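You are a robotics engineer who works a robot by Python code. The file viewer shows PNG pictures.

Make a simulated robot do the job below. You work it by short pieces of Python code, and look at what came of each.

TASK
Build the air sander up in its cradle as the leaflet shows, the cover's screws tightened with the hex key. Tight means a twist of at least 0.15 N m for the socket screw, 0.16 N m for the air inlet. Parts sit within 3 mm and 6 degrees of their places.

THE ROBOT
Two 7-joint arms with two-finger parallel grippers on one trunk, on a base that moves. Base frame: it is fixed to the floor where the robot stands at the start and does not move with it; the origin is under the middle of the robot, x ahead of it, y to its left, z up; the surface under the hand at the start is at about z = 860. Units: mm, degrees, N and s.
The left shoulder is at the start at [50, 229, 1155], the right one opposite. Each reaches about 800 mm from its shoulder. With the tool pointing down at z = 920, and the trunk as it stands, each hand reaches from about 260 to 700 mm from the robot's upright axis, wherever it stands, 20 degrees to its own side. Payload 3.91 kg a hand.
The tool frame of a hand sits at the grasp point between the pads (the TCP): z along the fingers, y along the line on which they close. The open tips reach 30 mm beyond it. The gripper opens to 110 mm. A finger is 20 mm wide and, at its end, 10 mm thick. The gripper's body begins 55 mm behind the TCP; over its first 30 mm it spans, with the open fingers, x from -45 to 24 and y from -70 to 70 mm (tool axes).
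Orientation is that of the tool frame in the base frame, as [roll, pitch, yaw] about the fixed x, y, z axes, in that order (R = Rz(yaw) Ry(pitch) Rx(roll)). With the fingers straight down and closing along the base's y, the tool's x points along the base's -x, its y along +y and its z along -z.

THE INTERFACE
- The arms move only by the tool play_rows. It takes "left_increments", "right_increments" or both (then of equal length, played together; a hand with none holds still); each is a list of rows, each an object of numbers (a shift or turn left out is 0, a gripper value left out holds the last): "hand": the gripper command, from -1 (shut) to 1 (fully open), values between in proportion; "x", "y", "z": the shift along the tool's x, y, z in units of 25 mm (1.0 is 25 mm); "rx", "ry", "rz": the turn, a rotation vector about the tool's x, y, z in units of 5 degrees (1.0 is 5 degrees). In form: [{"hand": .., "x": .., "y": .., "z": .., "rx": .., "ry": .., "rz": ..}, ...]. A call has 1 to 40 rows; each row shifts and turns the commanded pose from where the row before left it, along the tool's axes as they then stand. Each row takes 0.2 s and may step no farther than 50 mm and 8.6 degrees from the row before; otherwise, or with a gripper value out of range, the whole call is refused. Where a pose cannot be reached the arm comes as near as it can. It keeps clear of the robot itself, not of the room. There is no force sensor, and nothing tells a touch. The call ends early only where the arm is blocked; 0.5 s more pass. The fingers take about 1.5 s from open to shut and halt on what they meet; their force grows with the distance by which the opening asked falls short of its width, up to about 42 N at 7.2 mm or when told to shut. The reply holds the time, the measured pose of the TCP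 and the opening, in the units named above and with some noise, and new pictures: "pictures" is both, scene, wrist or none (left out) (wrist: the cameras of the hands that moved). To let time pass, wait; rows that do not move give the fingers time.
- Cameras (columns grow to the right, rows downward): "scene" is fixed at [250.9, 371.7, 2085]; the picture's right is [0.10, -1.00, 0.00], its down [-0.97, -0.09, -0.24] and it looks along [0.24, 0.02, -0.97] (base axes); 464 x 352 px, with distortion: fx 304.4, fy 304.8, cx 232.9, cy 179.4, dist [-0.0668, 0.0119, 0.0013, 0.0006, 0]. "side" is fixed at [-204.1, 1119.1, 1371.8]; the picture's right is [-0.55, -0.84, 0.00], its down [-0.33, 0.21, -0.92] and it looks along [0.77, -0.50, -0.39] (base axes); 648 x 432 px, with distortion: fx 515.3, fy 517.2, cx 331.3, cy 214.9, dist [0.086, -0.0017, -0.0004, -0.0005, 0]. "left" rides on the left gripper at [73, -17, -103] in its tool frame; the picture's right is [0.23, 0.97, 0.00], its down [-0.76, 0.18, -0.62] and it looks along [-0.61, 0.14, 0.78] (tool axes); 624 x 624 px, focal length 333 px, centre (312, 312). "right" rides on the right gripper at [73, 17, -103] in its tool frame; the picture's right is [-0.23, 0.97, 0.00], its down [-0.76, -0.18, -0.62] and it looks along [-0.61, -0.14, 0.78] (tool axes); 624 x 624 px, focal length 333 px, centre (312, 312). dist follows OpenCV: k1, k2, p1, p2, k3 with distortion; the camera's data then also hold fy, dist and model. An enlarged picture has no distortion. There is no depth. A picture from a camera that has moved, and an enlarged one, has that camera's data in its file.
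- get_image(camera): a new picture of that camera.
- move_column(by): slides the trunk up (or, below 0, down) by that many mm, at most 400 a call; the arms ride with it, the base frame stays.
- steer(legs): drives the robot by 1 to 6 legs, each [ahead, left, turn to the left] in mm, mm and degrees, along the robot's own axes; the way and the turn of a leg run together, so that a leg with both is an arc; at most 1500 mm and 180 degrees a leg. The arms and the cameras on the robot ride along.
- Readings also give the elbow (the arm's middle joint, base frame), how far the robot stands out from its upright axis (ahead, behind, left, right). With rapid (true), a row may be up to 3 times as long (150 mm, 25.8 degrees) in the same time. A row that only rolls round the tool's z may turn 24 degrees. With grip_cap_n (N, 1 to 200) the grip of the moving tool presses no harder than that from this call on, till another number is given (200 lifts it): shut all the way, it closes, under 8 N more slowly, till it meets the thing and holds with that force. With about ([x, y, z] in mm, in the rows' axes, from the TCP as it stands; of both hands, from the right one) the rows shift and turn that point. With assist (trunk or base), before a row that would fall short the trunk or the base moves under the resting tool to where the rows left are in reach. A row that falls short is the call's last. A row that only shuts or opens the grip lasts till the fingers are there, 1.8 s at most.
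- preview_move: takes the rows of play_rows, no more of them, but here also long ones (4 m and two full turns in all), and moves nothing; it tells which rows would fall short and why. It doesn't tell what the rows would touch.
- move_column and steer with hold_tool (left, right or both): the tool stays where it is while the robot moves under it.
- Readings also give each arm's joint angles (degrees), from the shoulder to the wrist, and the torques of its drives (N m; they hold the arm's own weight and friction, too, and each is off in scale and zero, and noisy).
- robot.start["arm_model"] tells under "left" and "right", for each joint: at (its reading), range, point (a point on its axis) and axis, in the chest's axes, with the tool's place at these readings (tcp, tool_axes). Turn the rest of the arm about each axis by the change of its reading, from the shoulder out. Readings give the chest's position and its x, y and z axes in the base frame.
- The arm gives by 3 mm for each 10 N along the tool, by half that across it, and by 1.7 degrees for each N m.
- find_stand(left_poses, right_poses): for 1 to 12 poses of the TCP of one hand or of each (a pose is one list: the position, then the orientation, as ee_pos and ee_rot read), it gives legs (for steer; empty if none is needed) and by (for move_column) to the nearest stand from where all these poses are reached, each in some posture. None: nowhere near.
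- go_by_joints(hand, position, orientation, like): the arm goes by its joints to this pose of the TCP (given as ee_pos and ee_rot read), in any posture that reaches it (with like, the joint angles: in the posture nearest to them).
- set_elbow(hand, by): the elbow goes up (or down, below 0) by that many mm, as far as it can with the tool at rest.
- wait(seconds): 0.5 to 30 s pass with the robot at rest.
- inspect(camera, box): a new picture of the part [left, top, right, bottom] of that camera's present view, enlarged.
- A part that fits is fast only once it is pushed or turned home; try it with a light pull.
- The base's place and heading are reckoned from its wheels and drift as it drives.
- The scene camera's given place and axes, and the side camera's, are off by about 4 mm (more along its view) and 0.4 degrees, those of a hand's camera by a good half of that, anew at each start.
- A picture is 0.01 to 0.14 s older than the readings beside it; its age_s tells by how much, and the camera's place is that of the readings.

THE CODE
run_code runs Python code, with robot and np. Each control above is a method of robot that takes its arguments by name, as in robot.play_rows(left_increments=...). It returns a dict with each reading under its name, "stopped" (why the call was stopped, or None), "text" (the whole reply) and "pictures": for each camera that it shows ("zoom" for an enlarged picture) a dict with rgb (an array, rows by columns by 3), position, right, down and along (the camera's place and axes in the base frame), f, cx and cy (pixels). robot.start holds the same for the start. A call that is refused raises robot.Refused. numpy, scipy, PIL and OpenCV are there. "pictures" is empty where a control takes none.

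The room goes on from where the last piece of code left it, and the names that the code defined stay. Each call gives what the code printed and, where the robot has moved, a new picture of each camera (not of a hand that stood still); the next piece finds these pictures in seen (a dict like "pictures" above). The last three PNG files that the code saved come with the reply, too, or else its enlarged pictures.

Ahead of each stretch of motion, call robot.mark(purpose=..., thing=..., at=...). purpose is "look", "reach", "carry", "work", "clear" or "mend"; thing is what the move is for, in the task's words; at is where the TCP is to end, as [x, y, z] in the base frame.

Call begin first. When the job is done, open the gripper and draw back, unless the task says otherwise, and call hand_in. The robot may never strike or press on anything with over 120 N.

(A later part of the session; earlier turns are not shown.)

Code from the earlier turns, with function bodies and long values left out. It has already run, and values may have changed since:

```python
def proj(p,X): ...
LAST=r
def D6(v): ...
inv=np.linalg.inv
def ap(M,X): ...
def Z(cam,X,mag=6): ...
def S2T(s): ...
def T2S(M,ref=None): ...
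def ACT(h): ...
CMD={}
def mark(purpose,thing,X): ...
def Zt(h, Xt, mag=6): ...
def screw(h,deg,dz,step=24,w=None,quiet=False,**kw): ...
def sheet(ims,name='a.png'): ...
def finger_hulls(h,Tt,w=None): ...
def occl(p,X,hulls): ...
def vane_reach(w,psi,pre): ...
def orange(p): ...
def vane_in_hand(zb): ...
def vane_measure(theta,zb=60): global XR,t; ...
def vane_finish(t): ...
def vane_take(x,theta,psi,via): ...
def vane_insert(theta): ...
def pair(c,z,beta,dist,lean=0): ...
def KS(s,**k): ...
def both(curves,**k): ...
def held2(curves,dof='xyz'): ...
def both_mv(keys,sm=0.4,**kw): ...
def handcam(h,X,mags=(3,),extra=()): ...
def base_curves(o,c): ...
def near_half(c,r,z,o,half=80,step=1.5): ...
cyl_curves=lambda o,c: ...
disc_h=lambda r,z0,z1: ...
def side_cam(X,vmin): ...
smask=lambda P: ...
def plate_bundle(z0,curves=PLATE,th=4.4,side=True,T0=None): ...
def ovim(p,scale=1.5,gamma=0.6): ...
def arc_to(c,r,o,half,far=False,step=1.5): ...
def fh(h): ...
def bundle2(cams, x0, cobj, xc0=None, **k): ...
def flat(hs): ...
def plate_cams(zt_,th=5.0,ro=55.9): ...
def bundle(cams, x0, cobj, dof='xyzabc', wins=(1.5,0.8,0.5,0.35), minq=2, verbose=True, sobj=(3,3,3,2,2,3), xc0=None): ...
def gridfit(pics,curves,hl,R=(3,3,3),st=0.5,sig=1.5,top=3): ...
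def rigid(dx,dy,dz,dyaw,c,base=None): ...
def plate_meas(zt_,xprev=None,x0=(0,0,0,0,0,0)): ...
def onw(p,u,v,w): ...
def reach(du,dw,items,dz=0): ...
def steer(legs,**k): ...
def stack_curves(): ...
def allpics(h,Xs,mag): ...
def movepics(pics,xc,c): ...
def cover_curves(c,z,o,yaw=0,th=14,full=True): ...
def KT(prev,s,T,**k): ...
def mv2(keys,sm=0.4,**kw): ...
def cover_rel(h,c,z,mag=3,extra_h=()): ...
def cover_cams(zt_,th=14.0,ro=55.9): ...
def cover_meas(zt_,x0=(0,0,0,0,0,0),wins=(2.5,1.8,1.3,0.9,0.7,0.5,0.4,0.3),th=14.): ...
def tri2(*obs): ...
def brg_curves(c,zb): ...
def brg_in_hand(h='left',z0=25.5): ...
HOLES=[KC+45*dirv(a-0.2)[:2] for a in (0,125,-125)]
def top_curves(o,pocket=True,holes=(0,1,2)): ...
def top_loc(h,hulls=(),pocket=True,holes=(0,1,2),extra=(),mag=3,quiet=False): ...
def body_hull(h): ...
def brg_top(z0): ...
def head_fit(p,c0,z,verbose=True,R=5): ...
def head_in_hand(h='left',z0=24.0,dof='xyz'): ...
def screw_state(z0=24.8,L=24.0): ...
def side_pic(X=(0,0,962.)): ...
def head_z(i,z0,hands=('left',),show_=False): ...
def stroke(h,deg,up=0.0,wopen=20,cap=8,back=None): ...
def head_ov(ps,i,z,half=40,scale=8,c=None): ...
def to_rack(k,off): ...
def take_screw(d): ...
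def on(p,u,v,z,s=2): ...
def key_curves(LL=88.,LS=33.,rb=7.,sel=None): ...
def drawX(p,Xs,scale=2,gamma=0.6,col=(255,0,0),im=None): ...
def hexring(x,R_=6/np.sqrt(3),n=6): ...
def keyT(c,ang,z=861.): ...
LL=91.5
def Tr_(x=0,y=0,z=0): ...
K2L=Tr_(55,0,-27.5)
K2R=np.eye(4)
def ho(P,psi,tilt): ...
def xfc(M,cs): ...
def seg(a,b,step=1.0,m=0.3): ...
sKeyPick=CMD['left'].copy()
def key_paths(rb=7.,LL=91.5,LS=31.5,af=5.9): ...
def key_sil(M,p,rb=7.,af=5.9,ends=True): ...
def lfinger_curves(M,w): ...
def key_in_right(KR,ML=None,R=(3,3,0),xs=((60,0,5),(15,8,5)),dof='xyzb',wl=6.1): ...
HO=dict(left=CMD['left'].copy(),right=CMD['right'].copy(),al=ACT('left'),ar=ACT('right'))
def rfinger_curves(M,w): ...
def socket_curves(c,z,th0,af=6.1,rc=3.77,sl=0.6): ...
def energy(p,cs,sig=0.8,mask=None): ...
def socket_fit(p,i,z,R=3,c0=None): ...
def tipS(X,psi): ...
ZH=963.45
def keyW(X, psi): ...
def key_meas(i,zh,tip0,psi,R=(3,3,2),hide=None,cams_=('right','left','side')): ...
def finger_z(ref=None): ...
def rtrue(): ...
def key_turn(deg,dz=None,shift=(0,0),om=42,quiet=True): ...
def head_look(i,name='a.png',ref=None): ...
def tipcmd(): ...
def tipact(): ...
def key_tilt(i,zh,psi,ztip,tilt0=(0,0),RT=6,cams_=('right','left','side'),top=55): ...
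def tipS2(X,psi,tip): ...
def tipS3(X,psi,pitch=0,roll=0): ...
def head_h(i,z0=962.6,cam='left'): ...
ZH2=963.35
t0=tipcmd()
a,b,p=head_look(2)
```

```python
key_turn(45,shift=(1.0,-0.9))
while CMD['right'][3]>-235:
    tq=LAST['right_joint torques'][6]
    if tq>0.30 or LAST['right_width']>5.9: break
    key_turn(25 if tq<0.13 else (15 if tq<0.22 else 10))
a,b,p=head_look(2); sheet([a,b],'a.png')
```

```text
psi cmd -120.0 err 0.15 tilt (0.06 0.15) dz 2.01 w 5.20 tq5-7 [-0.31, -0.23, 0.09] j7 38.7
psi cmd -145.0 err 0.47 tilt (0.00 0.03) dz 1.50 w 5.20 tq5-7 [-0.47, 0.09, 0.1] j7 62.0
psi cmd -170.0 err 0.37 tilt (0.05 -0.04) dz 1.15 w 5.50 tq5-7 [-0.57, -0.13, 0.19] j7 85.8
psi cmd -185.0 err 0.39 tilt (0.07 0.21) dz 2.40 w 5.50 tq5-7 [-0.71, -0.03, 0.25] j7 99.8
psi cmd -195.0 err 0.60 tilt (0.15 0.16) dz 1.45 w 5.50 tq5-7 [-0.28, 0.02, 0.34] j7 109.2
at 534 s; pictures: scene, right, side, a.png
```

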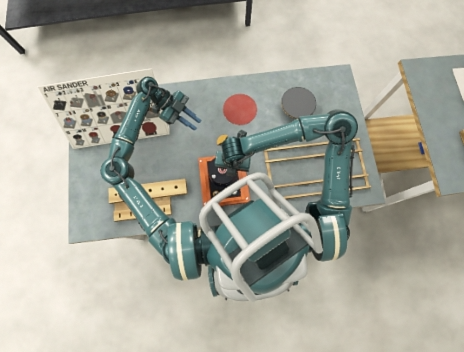

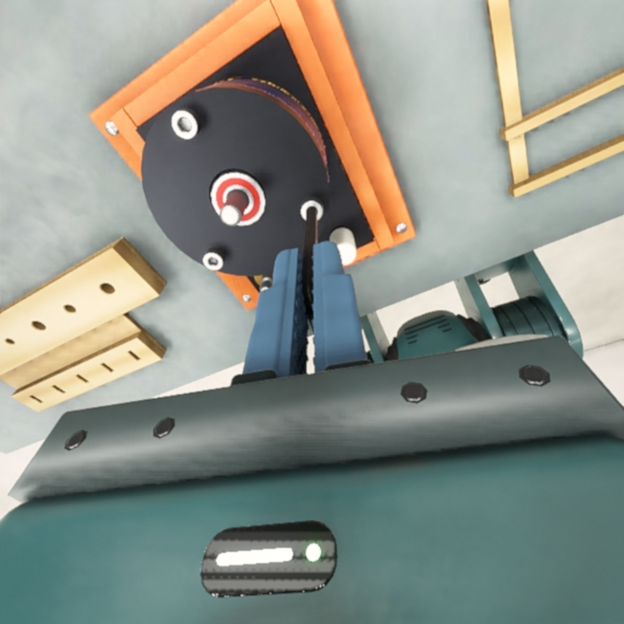

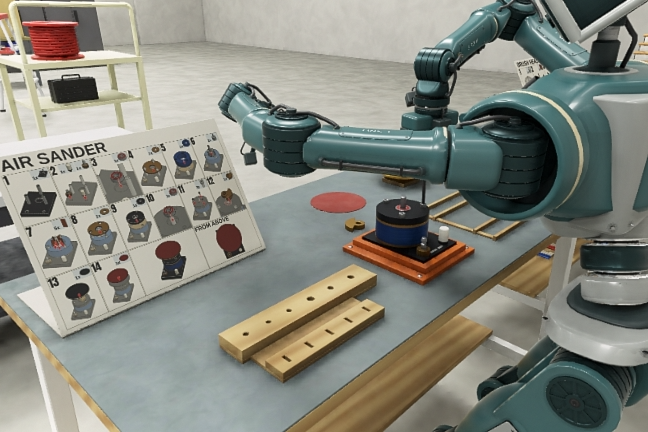

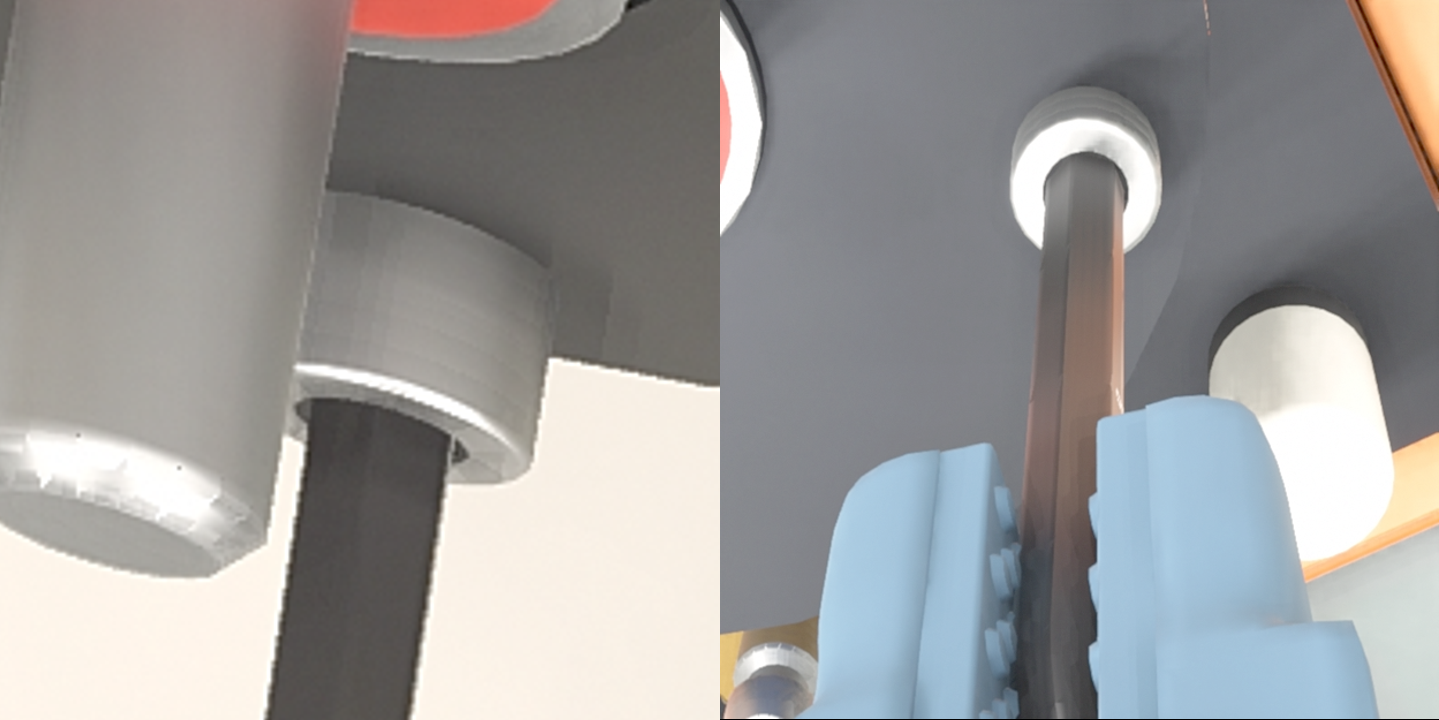

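```python
key_turn(6,om=20)
t0=tipcmd(); ps=CMD['right'][3]+3
mark('carry','hex key',tipS([*HOLES[0],ZH+4],-4))
mv2([(None,tipS(t0,ps),0.3,dict(hold=0.2)),(None,tipS(t0+[0,0,18],ps),0.9)],sm=0.2)
ims=[]
for i in (0,2):
    p=Z('right',np.array([*HOLES[i],962.5]),6)
    if i==0: c,th,im=socket_fit(p,i,962.4,R=4); ims.append(im)
    else: ims.append(ovim(p,1,0.7))
sheet(ims,'a.png')
```

```text
psi cmd -201.0 err 0.87 tilt (0.25 -0.05) dz 2.30 w 5.50 tq5-7 [-0.31, 0.11, 0.31] j7 114.5
right t=536.6 act [ -23.97  -38.01 1072.16 -197.81    0.17    0.05] err [-0.08  1.02  3.67  0.19  0.17  0.05] w 5.5
    q [124.4, 9.1, -100.9, 109.6, -58.8, 75.5, 111.0] tq [9.68, 1.27, 5.82, -3.31, 0.0, 0.02, 0.0] chest z 1158.0
grid [([1.8000000000000052, -1.3999999999999977, 0.0], 292)]
 c [ 46.71  -1.34 962.4 ] dia 7.49 n 120 med 0.10 in 1.00
screw 0 c [46.71 -1.34] vertex dir 55.0 E 3.3 1.83
at 537 s; pictures: scene, right, side, a.png
```

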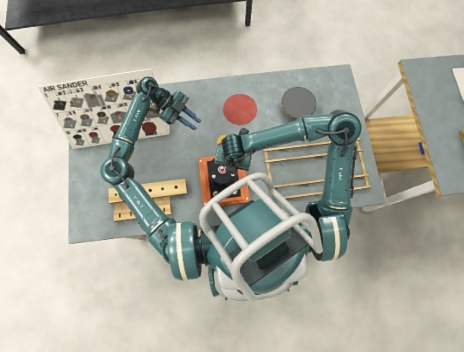

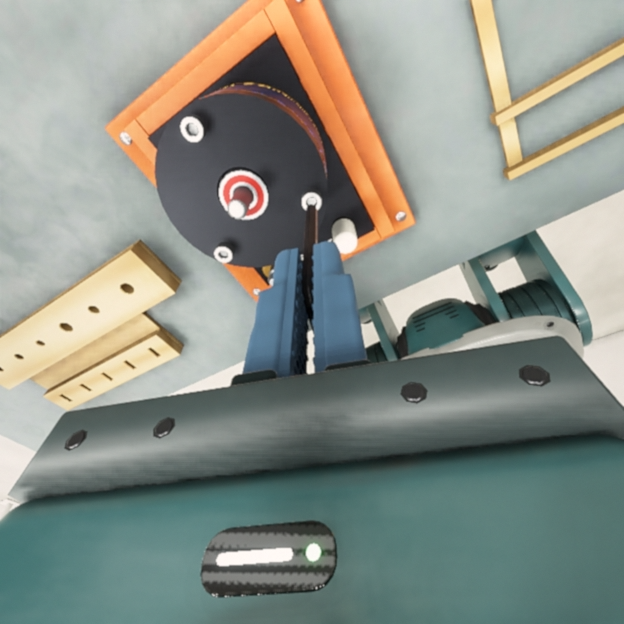

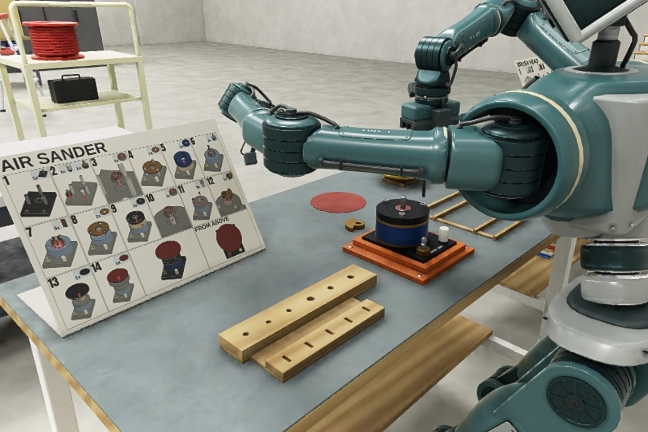

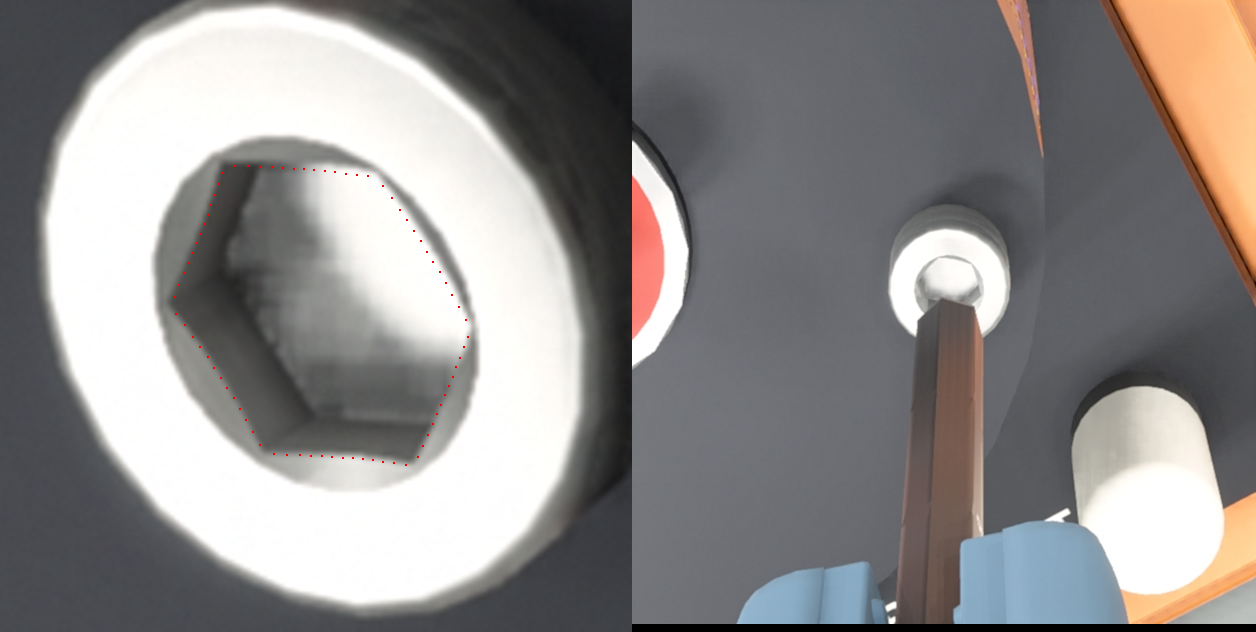

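```python
z1=tipcmd()[2]; H0=HOLES[0]+np.array([1.8,-0.8]); ZH0=962.4
mv2([(None,tipS([20,-34,z1+2],-160),0.95),(None,tipS([*H0,z1],-122),0.95)],sm=0.4,quiet=True)
screw('right',-(122-6-12),0,quiet=True)
mv2([(None,tipS([*H0,ZH0+1.0],-6),0.9)],sm=0.3)
d,cams=key_meas(0,ZH0,np.array([*HOLES[0],ZH0+3]),-6)
```

```text
right t=542.5 act [  47.04   -0.63 1060.02   -5.88    0.13    0.07] err [-0.56  0.71  2.42  0.12  0.13  0.07] w 5.5
    q [101.4, 3.1, -85.4, 90.9, -78.4, 94.9, -85.3] tq [12.14, 1.15, 6.66, -0.97, 0.01, -0.04, 0.0] chest z 1158.0
grid [([2.0, -1.75, 0.0], 293)]
grid [([0.25, -1.5, 0.0], 462)]
grid [([0.0, 0.5, -0.5], 446)]
key grid [-1.25  1.75 -1.5 ]
cam 0 [ 2.01 -1.87  0.08  0.01 -0.    0.  ] S0:15(0.03/0.06) S1:51(-0.02/0.07) M0:41(-0.01/0.09) M1:29(0.09/0.09) M2:11(0.00/0.06)
cam 1 [ 0.7  -1.07  0.37 -0.01 -0.01 -0.  ] S0:47(0.01/0.07) S1:48(0.03/0.05) S2:16(-0.07/0.07) S3:16(0.05/0.06) S4:36(-0.03/0.03) M0:41(0.03/0.08) M1:32(0.00/0.10) M2:11(-0.01/0.07)
cam 2 [ 0.18  0.15 -0.09 -0.    0.    0.  ] S0:38(-0.09/0.26) S1:70(0.02/0.20) S2:14(-0.04/0.06) S3:14(0.10/0.12) S4:32(-0.16/0.16) M0:36(0.14/0.14) M1:44(-0.07/0.08) M2:5(-0.21/0.21)
obj [-1.02  1.84 -1.54  0.11 -0.28  0.  ] sd [0.09 0.08 0.13 0.17 0.18]
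tip - socket [-1.02  1.84  1.46]
at 543 s; pictures: scene, right, side, a.png
```

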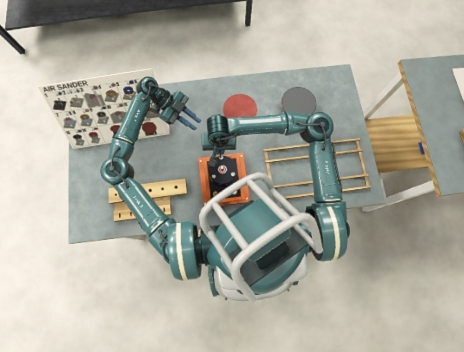

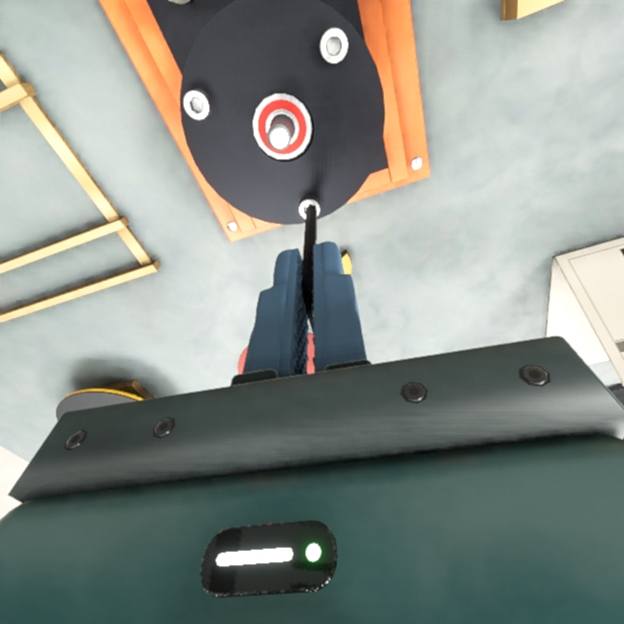

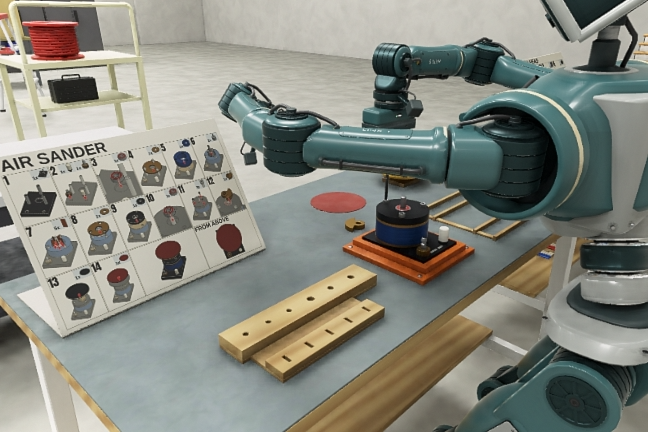

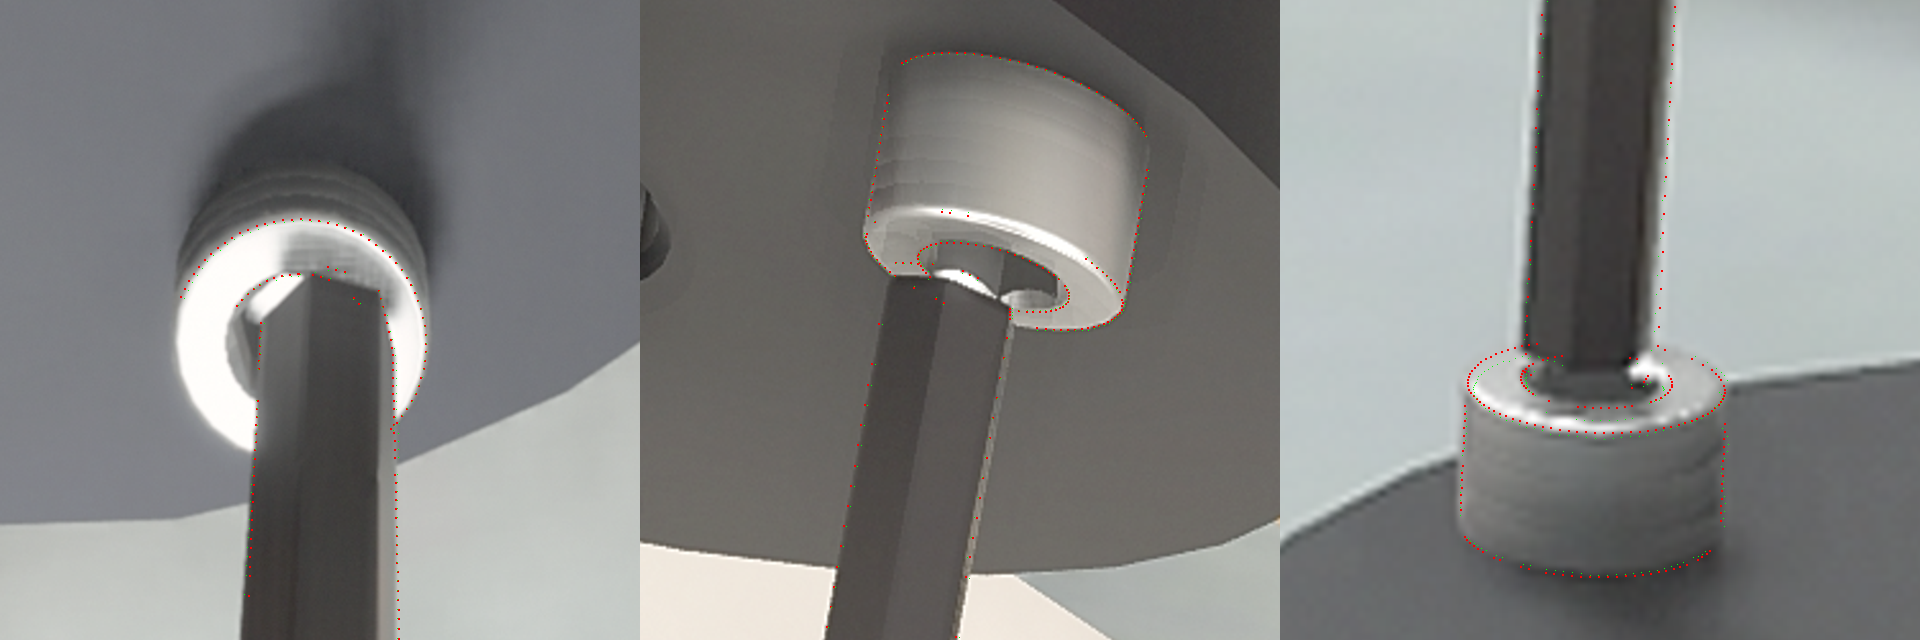

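```python
mark('work','hex key in socket screw',tipS([*HOLES[0],ZH0-4],-6))
t0=tipcmd()
mv2([(None,tipS(t0+[1.1,-1.8,-0.6],-6),0.5),(None,tipS(t0+[1.1,-1.8,-3.4],-6),0.7)],sm=0.2)
d,cams=key_meas(0,ZH0,np.array([*HOLES[0],ZH0-0.5]),-6,R=(2,2,1.5),hide=ZH0+0.3)
```

```text
right t=544.0 act [  48.98   -1.33 1056.95   -5.84    0.09    0.13] err [0.29 1.81 2.75 0.16 0.09 0.13] w 5.5
    q [101.2, 3.3, -85.6, 91.0, -78.6, 94.7, -85.5] tq [11.72, 0.58, 6.55, -0.73, 0.07, 0.03, 0.01] chest z 1158.0
grid [([2.0, -0.75, 0.0], 310)]
grid [([0.0, -1.75, -0.25], 439)]
grid [([0.25, 0.25, 0.25], 437)]
key grid [ 0.25  0.   -0.75]
cam 0 [ 1.94 -1.    0.17  0.01 -0.01  0.  ] S0:7(0.10/0.10) S1:38(0.01/0.02) M0:41(-0.01/0.09) M1:34(0.07/0.08)
cam 1 [ 0.93 -0.82  0.44 -0.01 -0.01 -0.  ] S0:7(0.08/0.08) S1:38(0.02/0.03) S2:16(-0.06/0.06) S3:16(0.04/0.05) S4:38(-0.01/0.01) M0:43(0.02/0.07) M1:34(-0.01/0.10)
cam 2 [ 0.21  0.11  0.08 -0.    0.    0.  ] S1:58(0.16/0.22) S2:13(-0.04/0.07) S3:13(0.07/0.10) S4:37(-0.04/0.05) M0:40(0.18/0.18) M1:45(-0.09/0.09)
obj [ 0.7   0.45 -0.77  0.12 -0.35  0.  ] sd [0.1  0.09 3.   0.19 0.19]
tip - socket [ 0.7   0.45 -1.27]
at 544 s; pictures: scene, side, a.png
```

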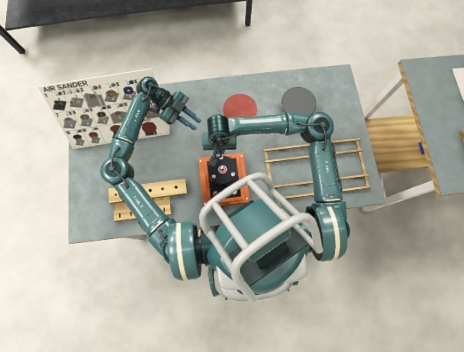

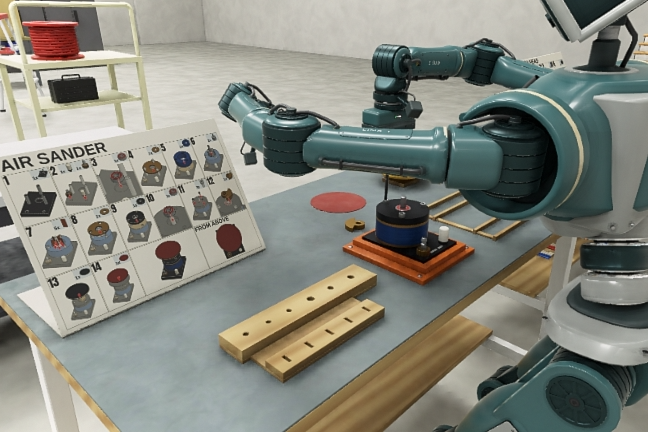

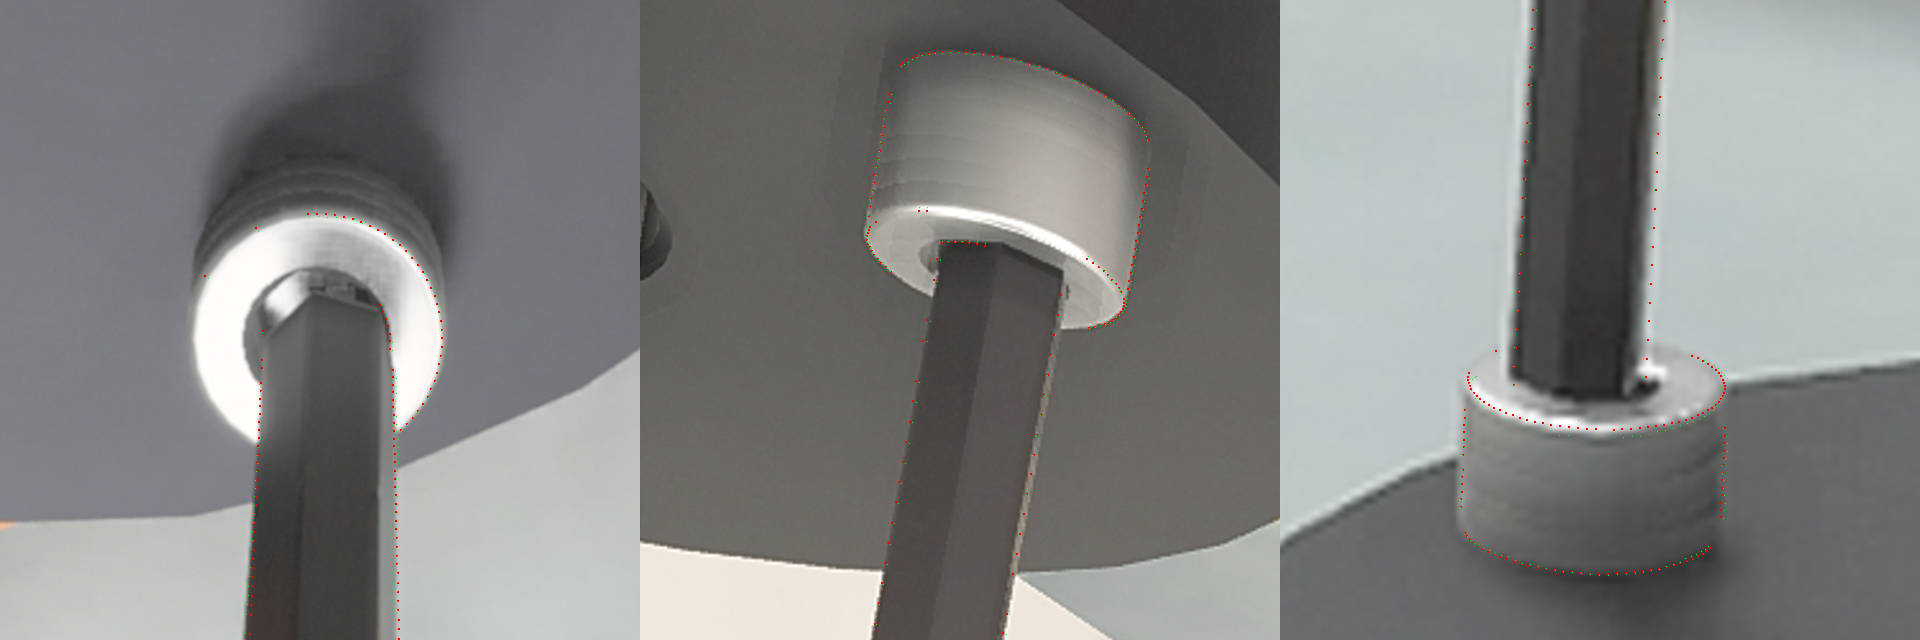

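```python
t0=tipcmd()
mv2([(None,tipS(t0+[-0.85,-0.5,-0.8],-6),0.7)],sm=0.2)
d,cams=key_meas(0,ZH0,np.array([*HOLES[0],ZH0-0.5]),-6,R=(2,2,1.5),hide=ZH0+0.3)
```

```text
right t=545.2 act [  47.25   -1.93 1055.8    -5.89    0.07    0.06] err [-0.6   1.71  2.4   0.11  0.07  0.06] w 5.5
    q [101.1, 3.4, -85.7, 91.2, -78.7, 94.6, -85.2] tq [11.91, -0.29, 7.29, -0.8, 0.0, -0.04, -0.05] chest z 1158.0
grid [([1.25, -1.5, 0.0], 310)]
grid [([-0.25, -2.0, -0.25], 446)]
grid [([0.25, 0.25, 0.25], 447)]
key grid [-0.5   0.   -0.25]
cam 0 [ 1.18 -1.55  0.22  0.01 -0.01  0.  ] S0:9(0.05/0.05) S1:34(0.01/0.02) M0:37(-0.02/0.05) M1:36(0.06/0.07)
cam 1 [ 1.19 -0.46  0.68 -0.01 -0.01 -0.  ] S0:17(0.04/0.04) S1:44(0.05/0.07) S2:16(-0.06/0.06) S3:15(0.03/0.03) S4:35(-0.02/0.02) M0:42(0.02/0.08) M1:30(0.01/0.11)
cam 2 [ 0.21  0.11  0.09 -0.    0.    0.  ] S1:57(0.14/0.24) S2:13(-0.01/0.06) S3:13(0.08/0.08) S4:37(-0.02/0.03) M0:41(0.16/0.17) M1:45(-0.13/0.13)
obj [-0.32  0.29 -0.25  0.21 -0.39  0.  ] sd [0.1  0.09 3.   0.19 0.21]
tip - socket [-0.32  0.29 -0.75]
at 545 s; pictures: scene, side, a.png
```

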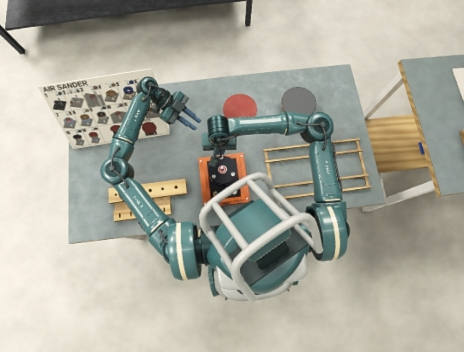

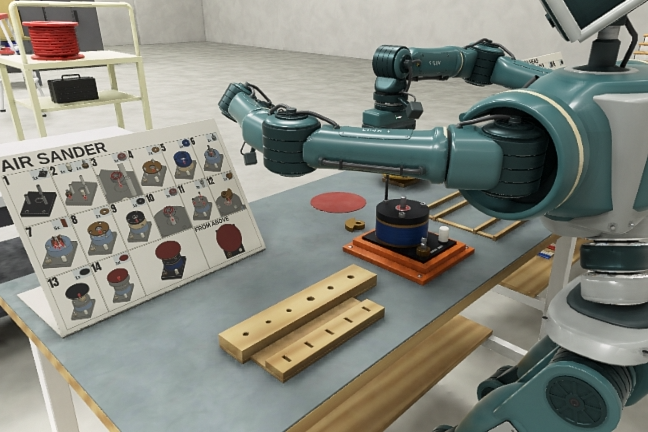

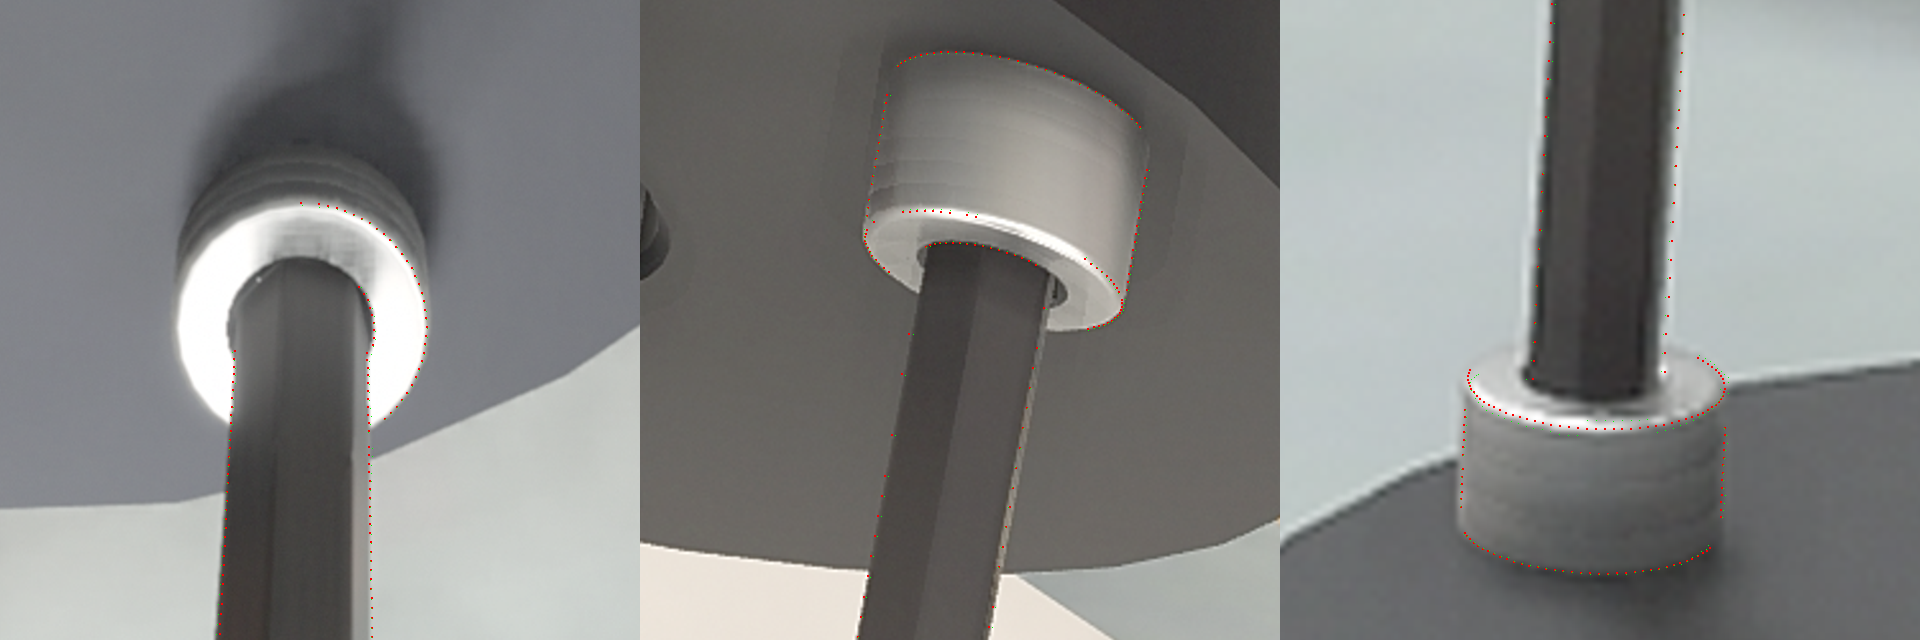

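```python
t0=tipcmd(); TQ=[]
mv2([(None,tipS(t0+[0.1,-0.1,-3.4],-6),0.7)],sm=0.2)
print(tipcmd(),tipact())
if tipact()[2]-tipcmd()[2]<3.8:
    key_turn(16,om=30)
    while CMD['right'][3]>-70:
        tq=LAST['right_joint torques'][6]
        if tq>0.33 or LAST['right_width']>6.0: break
        key_turn(15 if tq<0.22 else 9,om=30)
a,b,p=head_look(0); sheet([a,b],'a.png')
```

```text
right t=547.1 act [  47.33   -2.61 1052.64   -5.9    -0.11    0.02] err [-0.61  1.13  2.64  0.1  -0.11  0.02] w 5.5
    q [100.9, 3.5, -85.9, 91.8, -79.1, 94.2, -84.9] tq [12.1, -0.19, 6.73, -0.31, 0.47, 0.0, 0.07] chest z 1158.0
[ 47.15   -3.157 955.8  ] [ 46.727  -2.017 958.44 ]
psi cmd -22.0 err 0.61 tilt (-0.41 -0.20) dz 2.84 w 5.60 tq5-7 [0.66, -0.43, 0.29] j7 -69.6
psi cmd -31.0 err 0.64 tilt (-0.25 -0.19) dz 2.77 w 5.60 tq5-7 [0.75, -0.16, 0.49] j7 -60.8
at 549 s; pictures: scene, right, side, a.png
```

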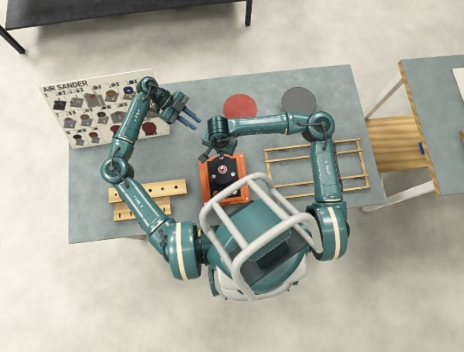

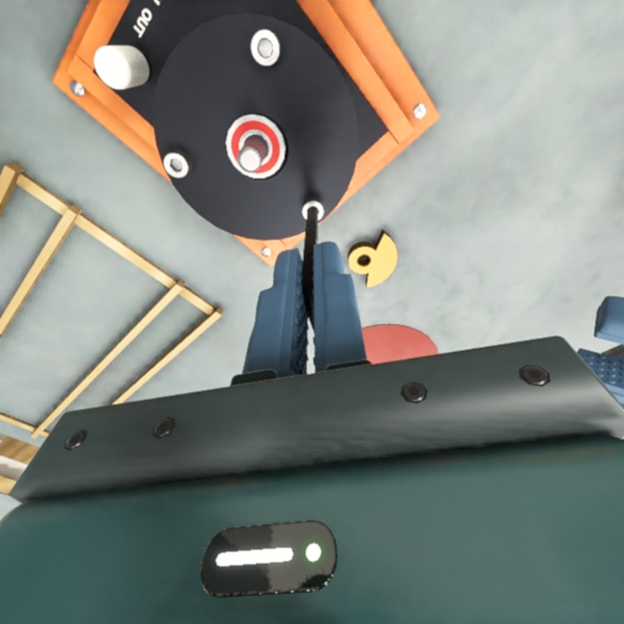

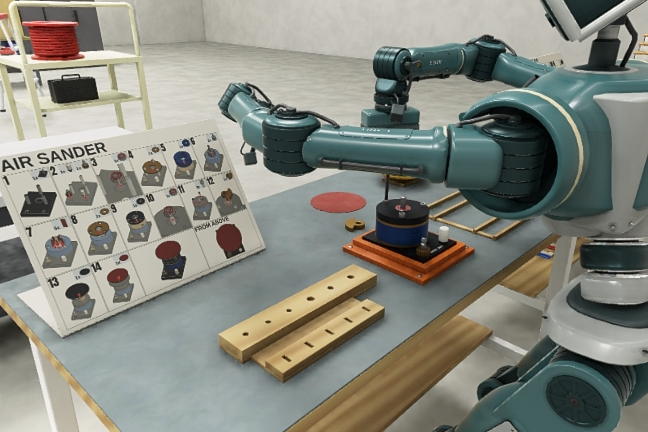

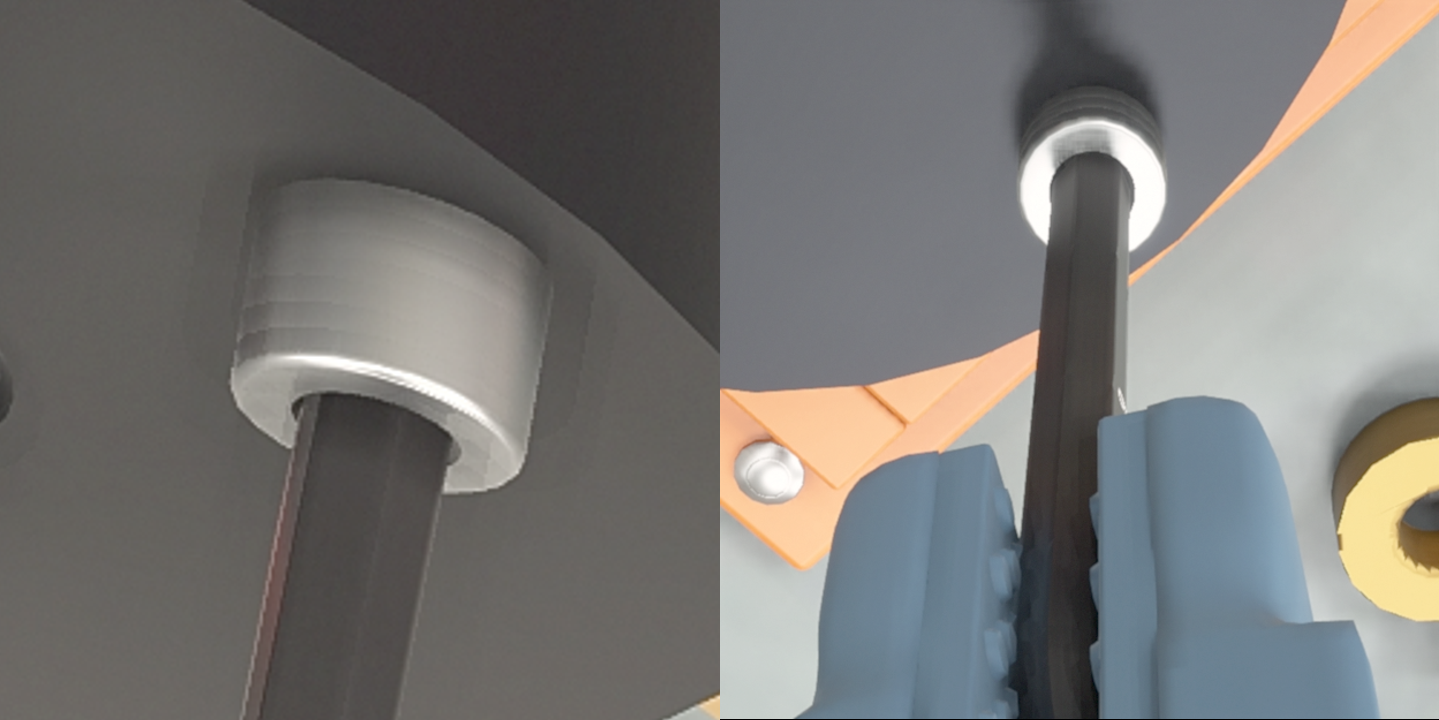

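```python
print(HO, sKeyPick); print(K2L.round(2))
KR_old=Tr_(-1.1,0.25,2.0)@inv(K2R)
MK_ho=S2T(HO['right'])@KR_old     # key pose at the first hand-over (commanded frame)
KR_now=Tr_(3.0,0,2.3)@D6(np.array([0,0,0,0,-1.35,0.]))@inv(K2R)
print('tip now',ap(KR_now,np.array([[LL,0,0.]])).round(2))
sR=T2S(MK_ho@inv(KR_now),ref=HO['right']); print(sR.round(2))
t0=tipcmd(); ps=CMD['right'][3]+4
mark('carry','hex key',sR)
sU=tipS(t0+[0,0,16],ps); sM=(sU+sR)/2; sM[2]+=8
mv2([(None,tipS(t0,ps),0.35,dict(hold=0.2)),(None,sU,0.8),(None,sM,0.8),(None,sR,0.9)],sm=0.3)
p=Zt('left',np.array([0,0,65.]),2.2); q=Zt('right',np.array([0,0,45.]),3)
sheet([ovim(p,1.2,0.6),ovim(q,1.2,0.6)],'a.png')
```

```text
{'left': array([ 151.015,   64.294, 1040.72 ,  235.   ,  -55.   ,    0.   ]), 'right': array([ 118.322,   20.915, 1068.386,  -35.   ,    0.   ,   35.   ]), 'al': array([ 149.429,   66.209, 1040.07 ,  234.771,  -54.784,    0.554]), 'ar': array([ 117.321,   19.309, 1068.609,  -34.968,    0.078,   35.212])} [145.044 349.418 889.4   127.25    0.      0.   ]
[[  1.    0.    0.   55. ]
 [  0.    1.    0.    0. ]
 [  0.    0.    1.  -27.5]
 [  0.    0.    0.    1. ]]
tip now [[ 0.84  0.   93.77]]
[ 121.77   18.59 1068.72  -34.23    1.11   35.01]
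right t=552.8 act [ 119.42   23.07 1071.04  -34.06    1.25   34.96] err [-2.34  4.48  2.32  0.17  0.14 -0.05] w 5.5
    q [96.4, 15.7, -84.4, 100.6, -99.7, 65.3, -56.9] tq [11.95, 0.09, 7.18, -1.07, -0.4, -0.59, 0.02] chest z 1158.3
at 553 s; pictures: scene, right, side, a.png
```

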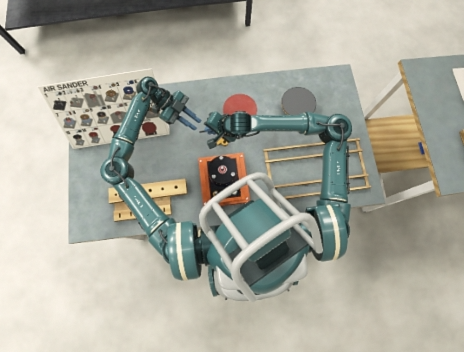

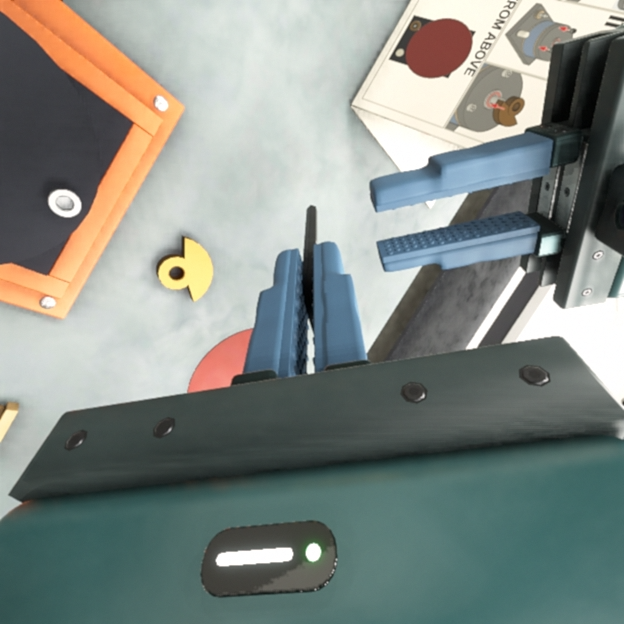

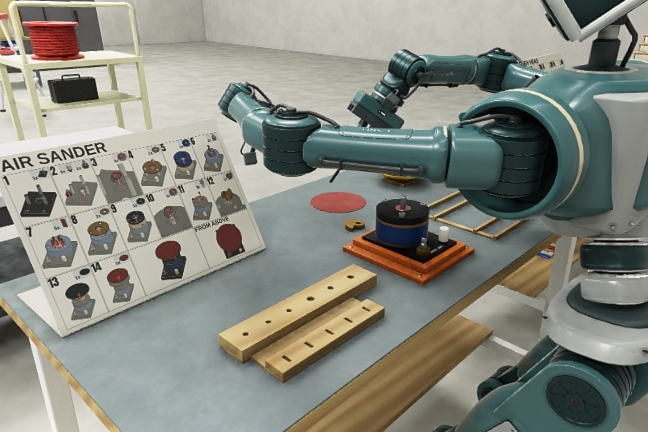

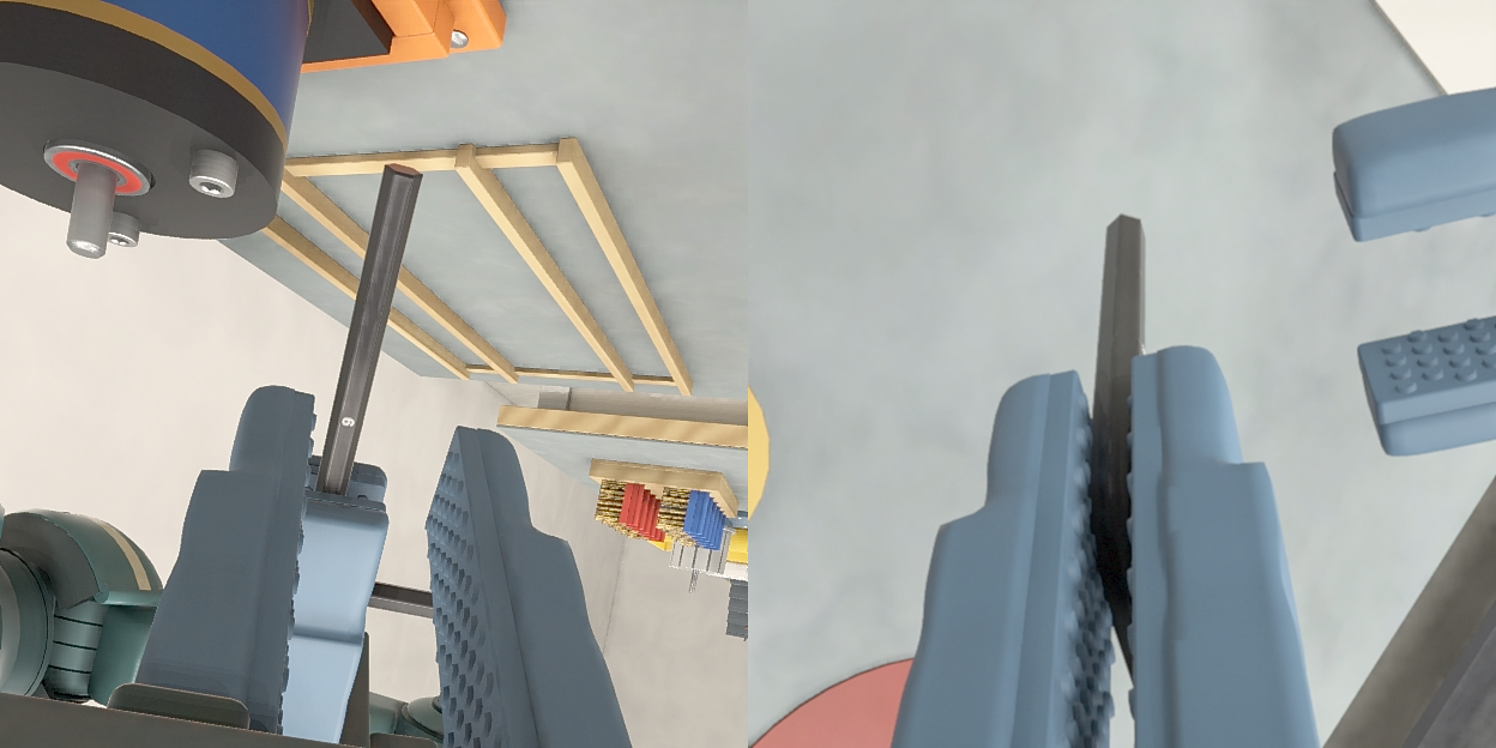

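```python
def ho_meas(KR,wl,show=True):
    TL,TR=S2T(ACT('left')),S2T(ACT('right')); RL=inv(TL)@TR; KLft=RL@KR
    c=ap(KLft,np.array([[60.,0,0]]))[0]
    p=Zt('left',c,4)
    hl=flat(list(finger_hulls('left',np.eye(4)))+[ap(RL,hh) for hh in finger_hulls('right',np.eye(4))])
    cs=key_sil(KLft,p)[:3]
    LR=inv(RL); q=Zt('right',ap(LR,np.array([[0,0,15.]]))[0],4)
    y=wl/2+0.8
    fc=xfc(LR,[seg((-10,-y,-5),(-10,-y,29)),seg((10,y,-5),(10,y,28)),seg((-10,y,-5),(-10,y,28)),seg((-9,y,30),(9,y,30)),seg((-9,-y,30),(9,-y,30)),seg((10,-y,26),(10,-y,29))])
    G=np.array(np.meshgrid(*[np.arange(-7,7.01,0.5)]*3,indexing='ij')).reshape(3,-1).T; sc=np.zeros(len(G))
    for pic,curves,hull,Rm in ((p,cs,hl,np.eye(3)),(q,fc,flat(list(finger_hulls('right',np.eye(4)))),-LR[:3,:3])):
        energy(pic,curves,sig=2.0)
        for X_,T_,_ in curves:
            ok=~occl(pic,X_,hull); X_,T_=X_[ok][::2],T_[ok][::2]
            if len(X_)<2: continue
            P0=proj(pic,X_); t=proj(pic,X_+0.01*T_)-P0; t/=np.linalg.norm(t,axis=1)[:,None]
            P=proj(pic,((G@Rm.T)[:,None]+X_[None]).reshape(-1,3)).reshape(len(G),-1,2); H,W=pic['gx'].shape[:2]
            u=np.clip(np.round(P[...,0]).astype(int),0,W-1); v=np.clip(np.round(P[...,1]).astype(int),0,H-1)
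            sc+=np.sqrt(np.minimum(np.linalg.norm(pic['gx'][v,u]*t[None,:,1:2]-pic['gy'][v,u]*t[None,:,0:1],axis=-1),8)).mean(1)
    o=np.argsort(-sc)[:3]; print(G[o],sc[o].round(2)); g=G[o[0]]
    K_=Tr_(*g)@KLft; print('key corner in left tool',K_[:3,3].round(1),'at 55',ap(K_,np.array([[55.,0,0]]))[0].round(1),'axes',K_[:3,0].round(3),K_[:3,1].round(3))
    sheet([drawX(p,[c_[0]+g for c_ in cs],scale=1.3),drawX(q,[c_[0]-LR[:3,:3]@g for c_ in fc],scale=1.3)],'a.png')
    return K_
K_=ho_meas(KR_now,LAST['left_width']); print(LAST['left_width'])
```

```text
[[-1.5  0.5  0.5]
 [-2.   0.5  0.5]
 [-1.   0.5  0.5]] [19.44 19.36 19.22]
key corner in left tool [-54.2  -3.2  63. ] at 55 [ 0.8 -3.5 63.3] axes [ 1.    -0.006  0.007] [0.006 1.    0.006]
22.1
at 553 s; pictures: a.png
```

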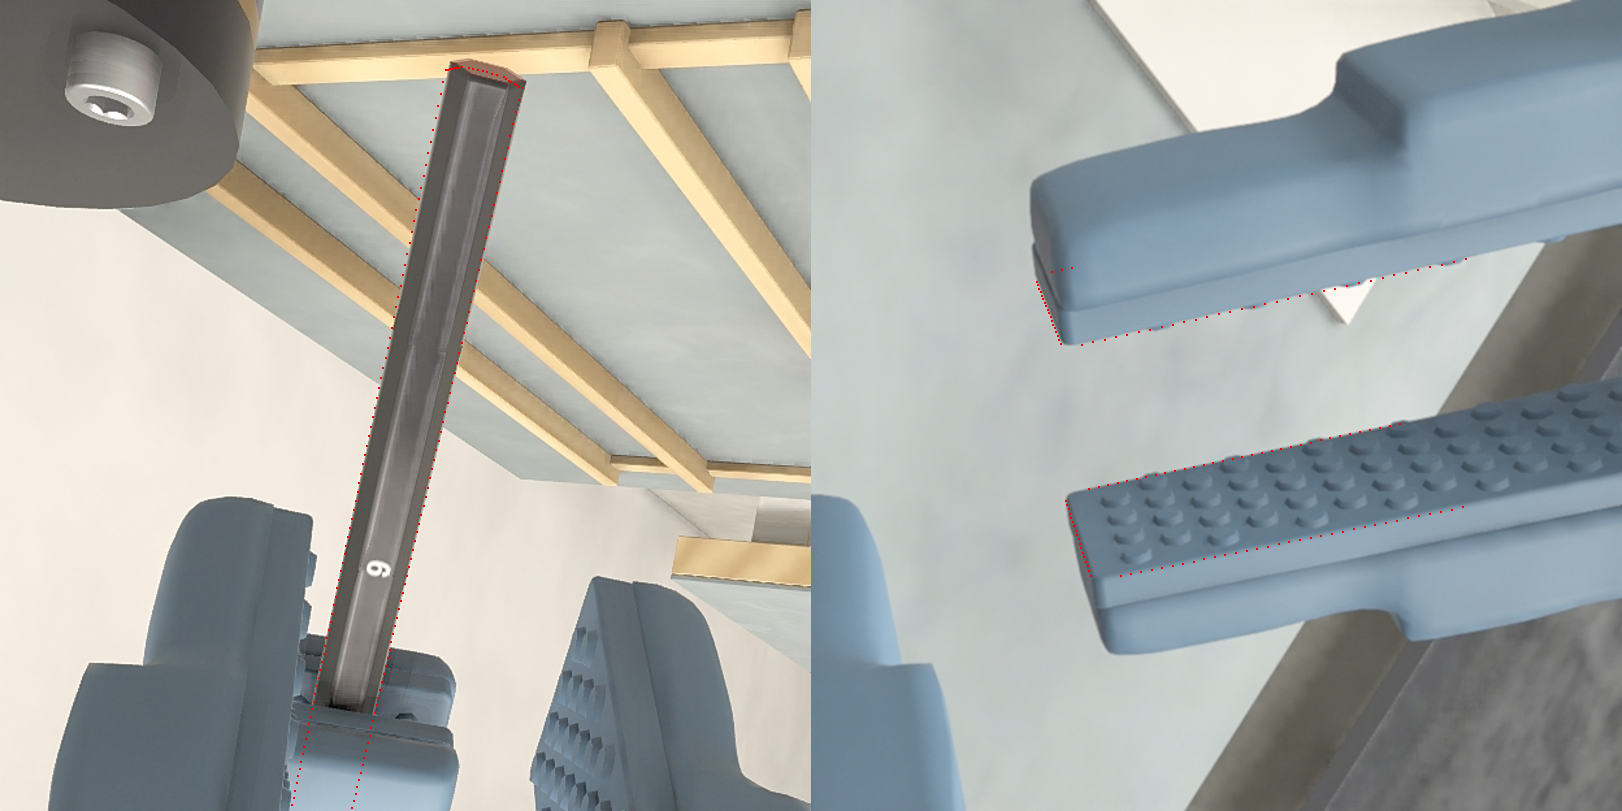

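```python
sL=T2S(S2T(CMD['left'])@Tr_(0.8,-3.5,36.5),ref=CMD['left']); print(sL.round(1))
mark('reach','hex key',sL)
mv2([(sL,None,1.2)],sm=0.3)
K_=ho_meas(KR_now,LAST['left_width'])
```

```text
[ 149.1   67.7 1040.9  235.   -55.     0. ]
left t=554.6 act [ 147.78   68.85 1040.48  234.75  -54.7     0.57] err [-1.34  1.17 -0.44 -0.25  0.3   0.57] w 22.1
    q [89.4, 39.0, -90.3, 70.8, -35.6, 91.8, 87.3] tq [14.84, -0.16, 6.53, 0.08, 0.82, -0.01, -0.04] chest z 1158.3
[[-1.   0.5 -0.5]
 [-0.5  0.5 -1. ]
 [-1.   0.5  0. ]] [17.11 17.01 16.8 ]
key corner in left tool [-54.6   0.6  25.9] at 55 [ 0.4  0.2 26.2] axes [ 1.    -0.006  0.007] [0.006 1.    0.005]
at 555 s; pictures: scene, left, side, a.png
```

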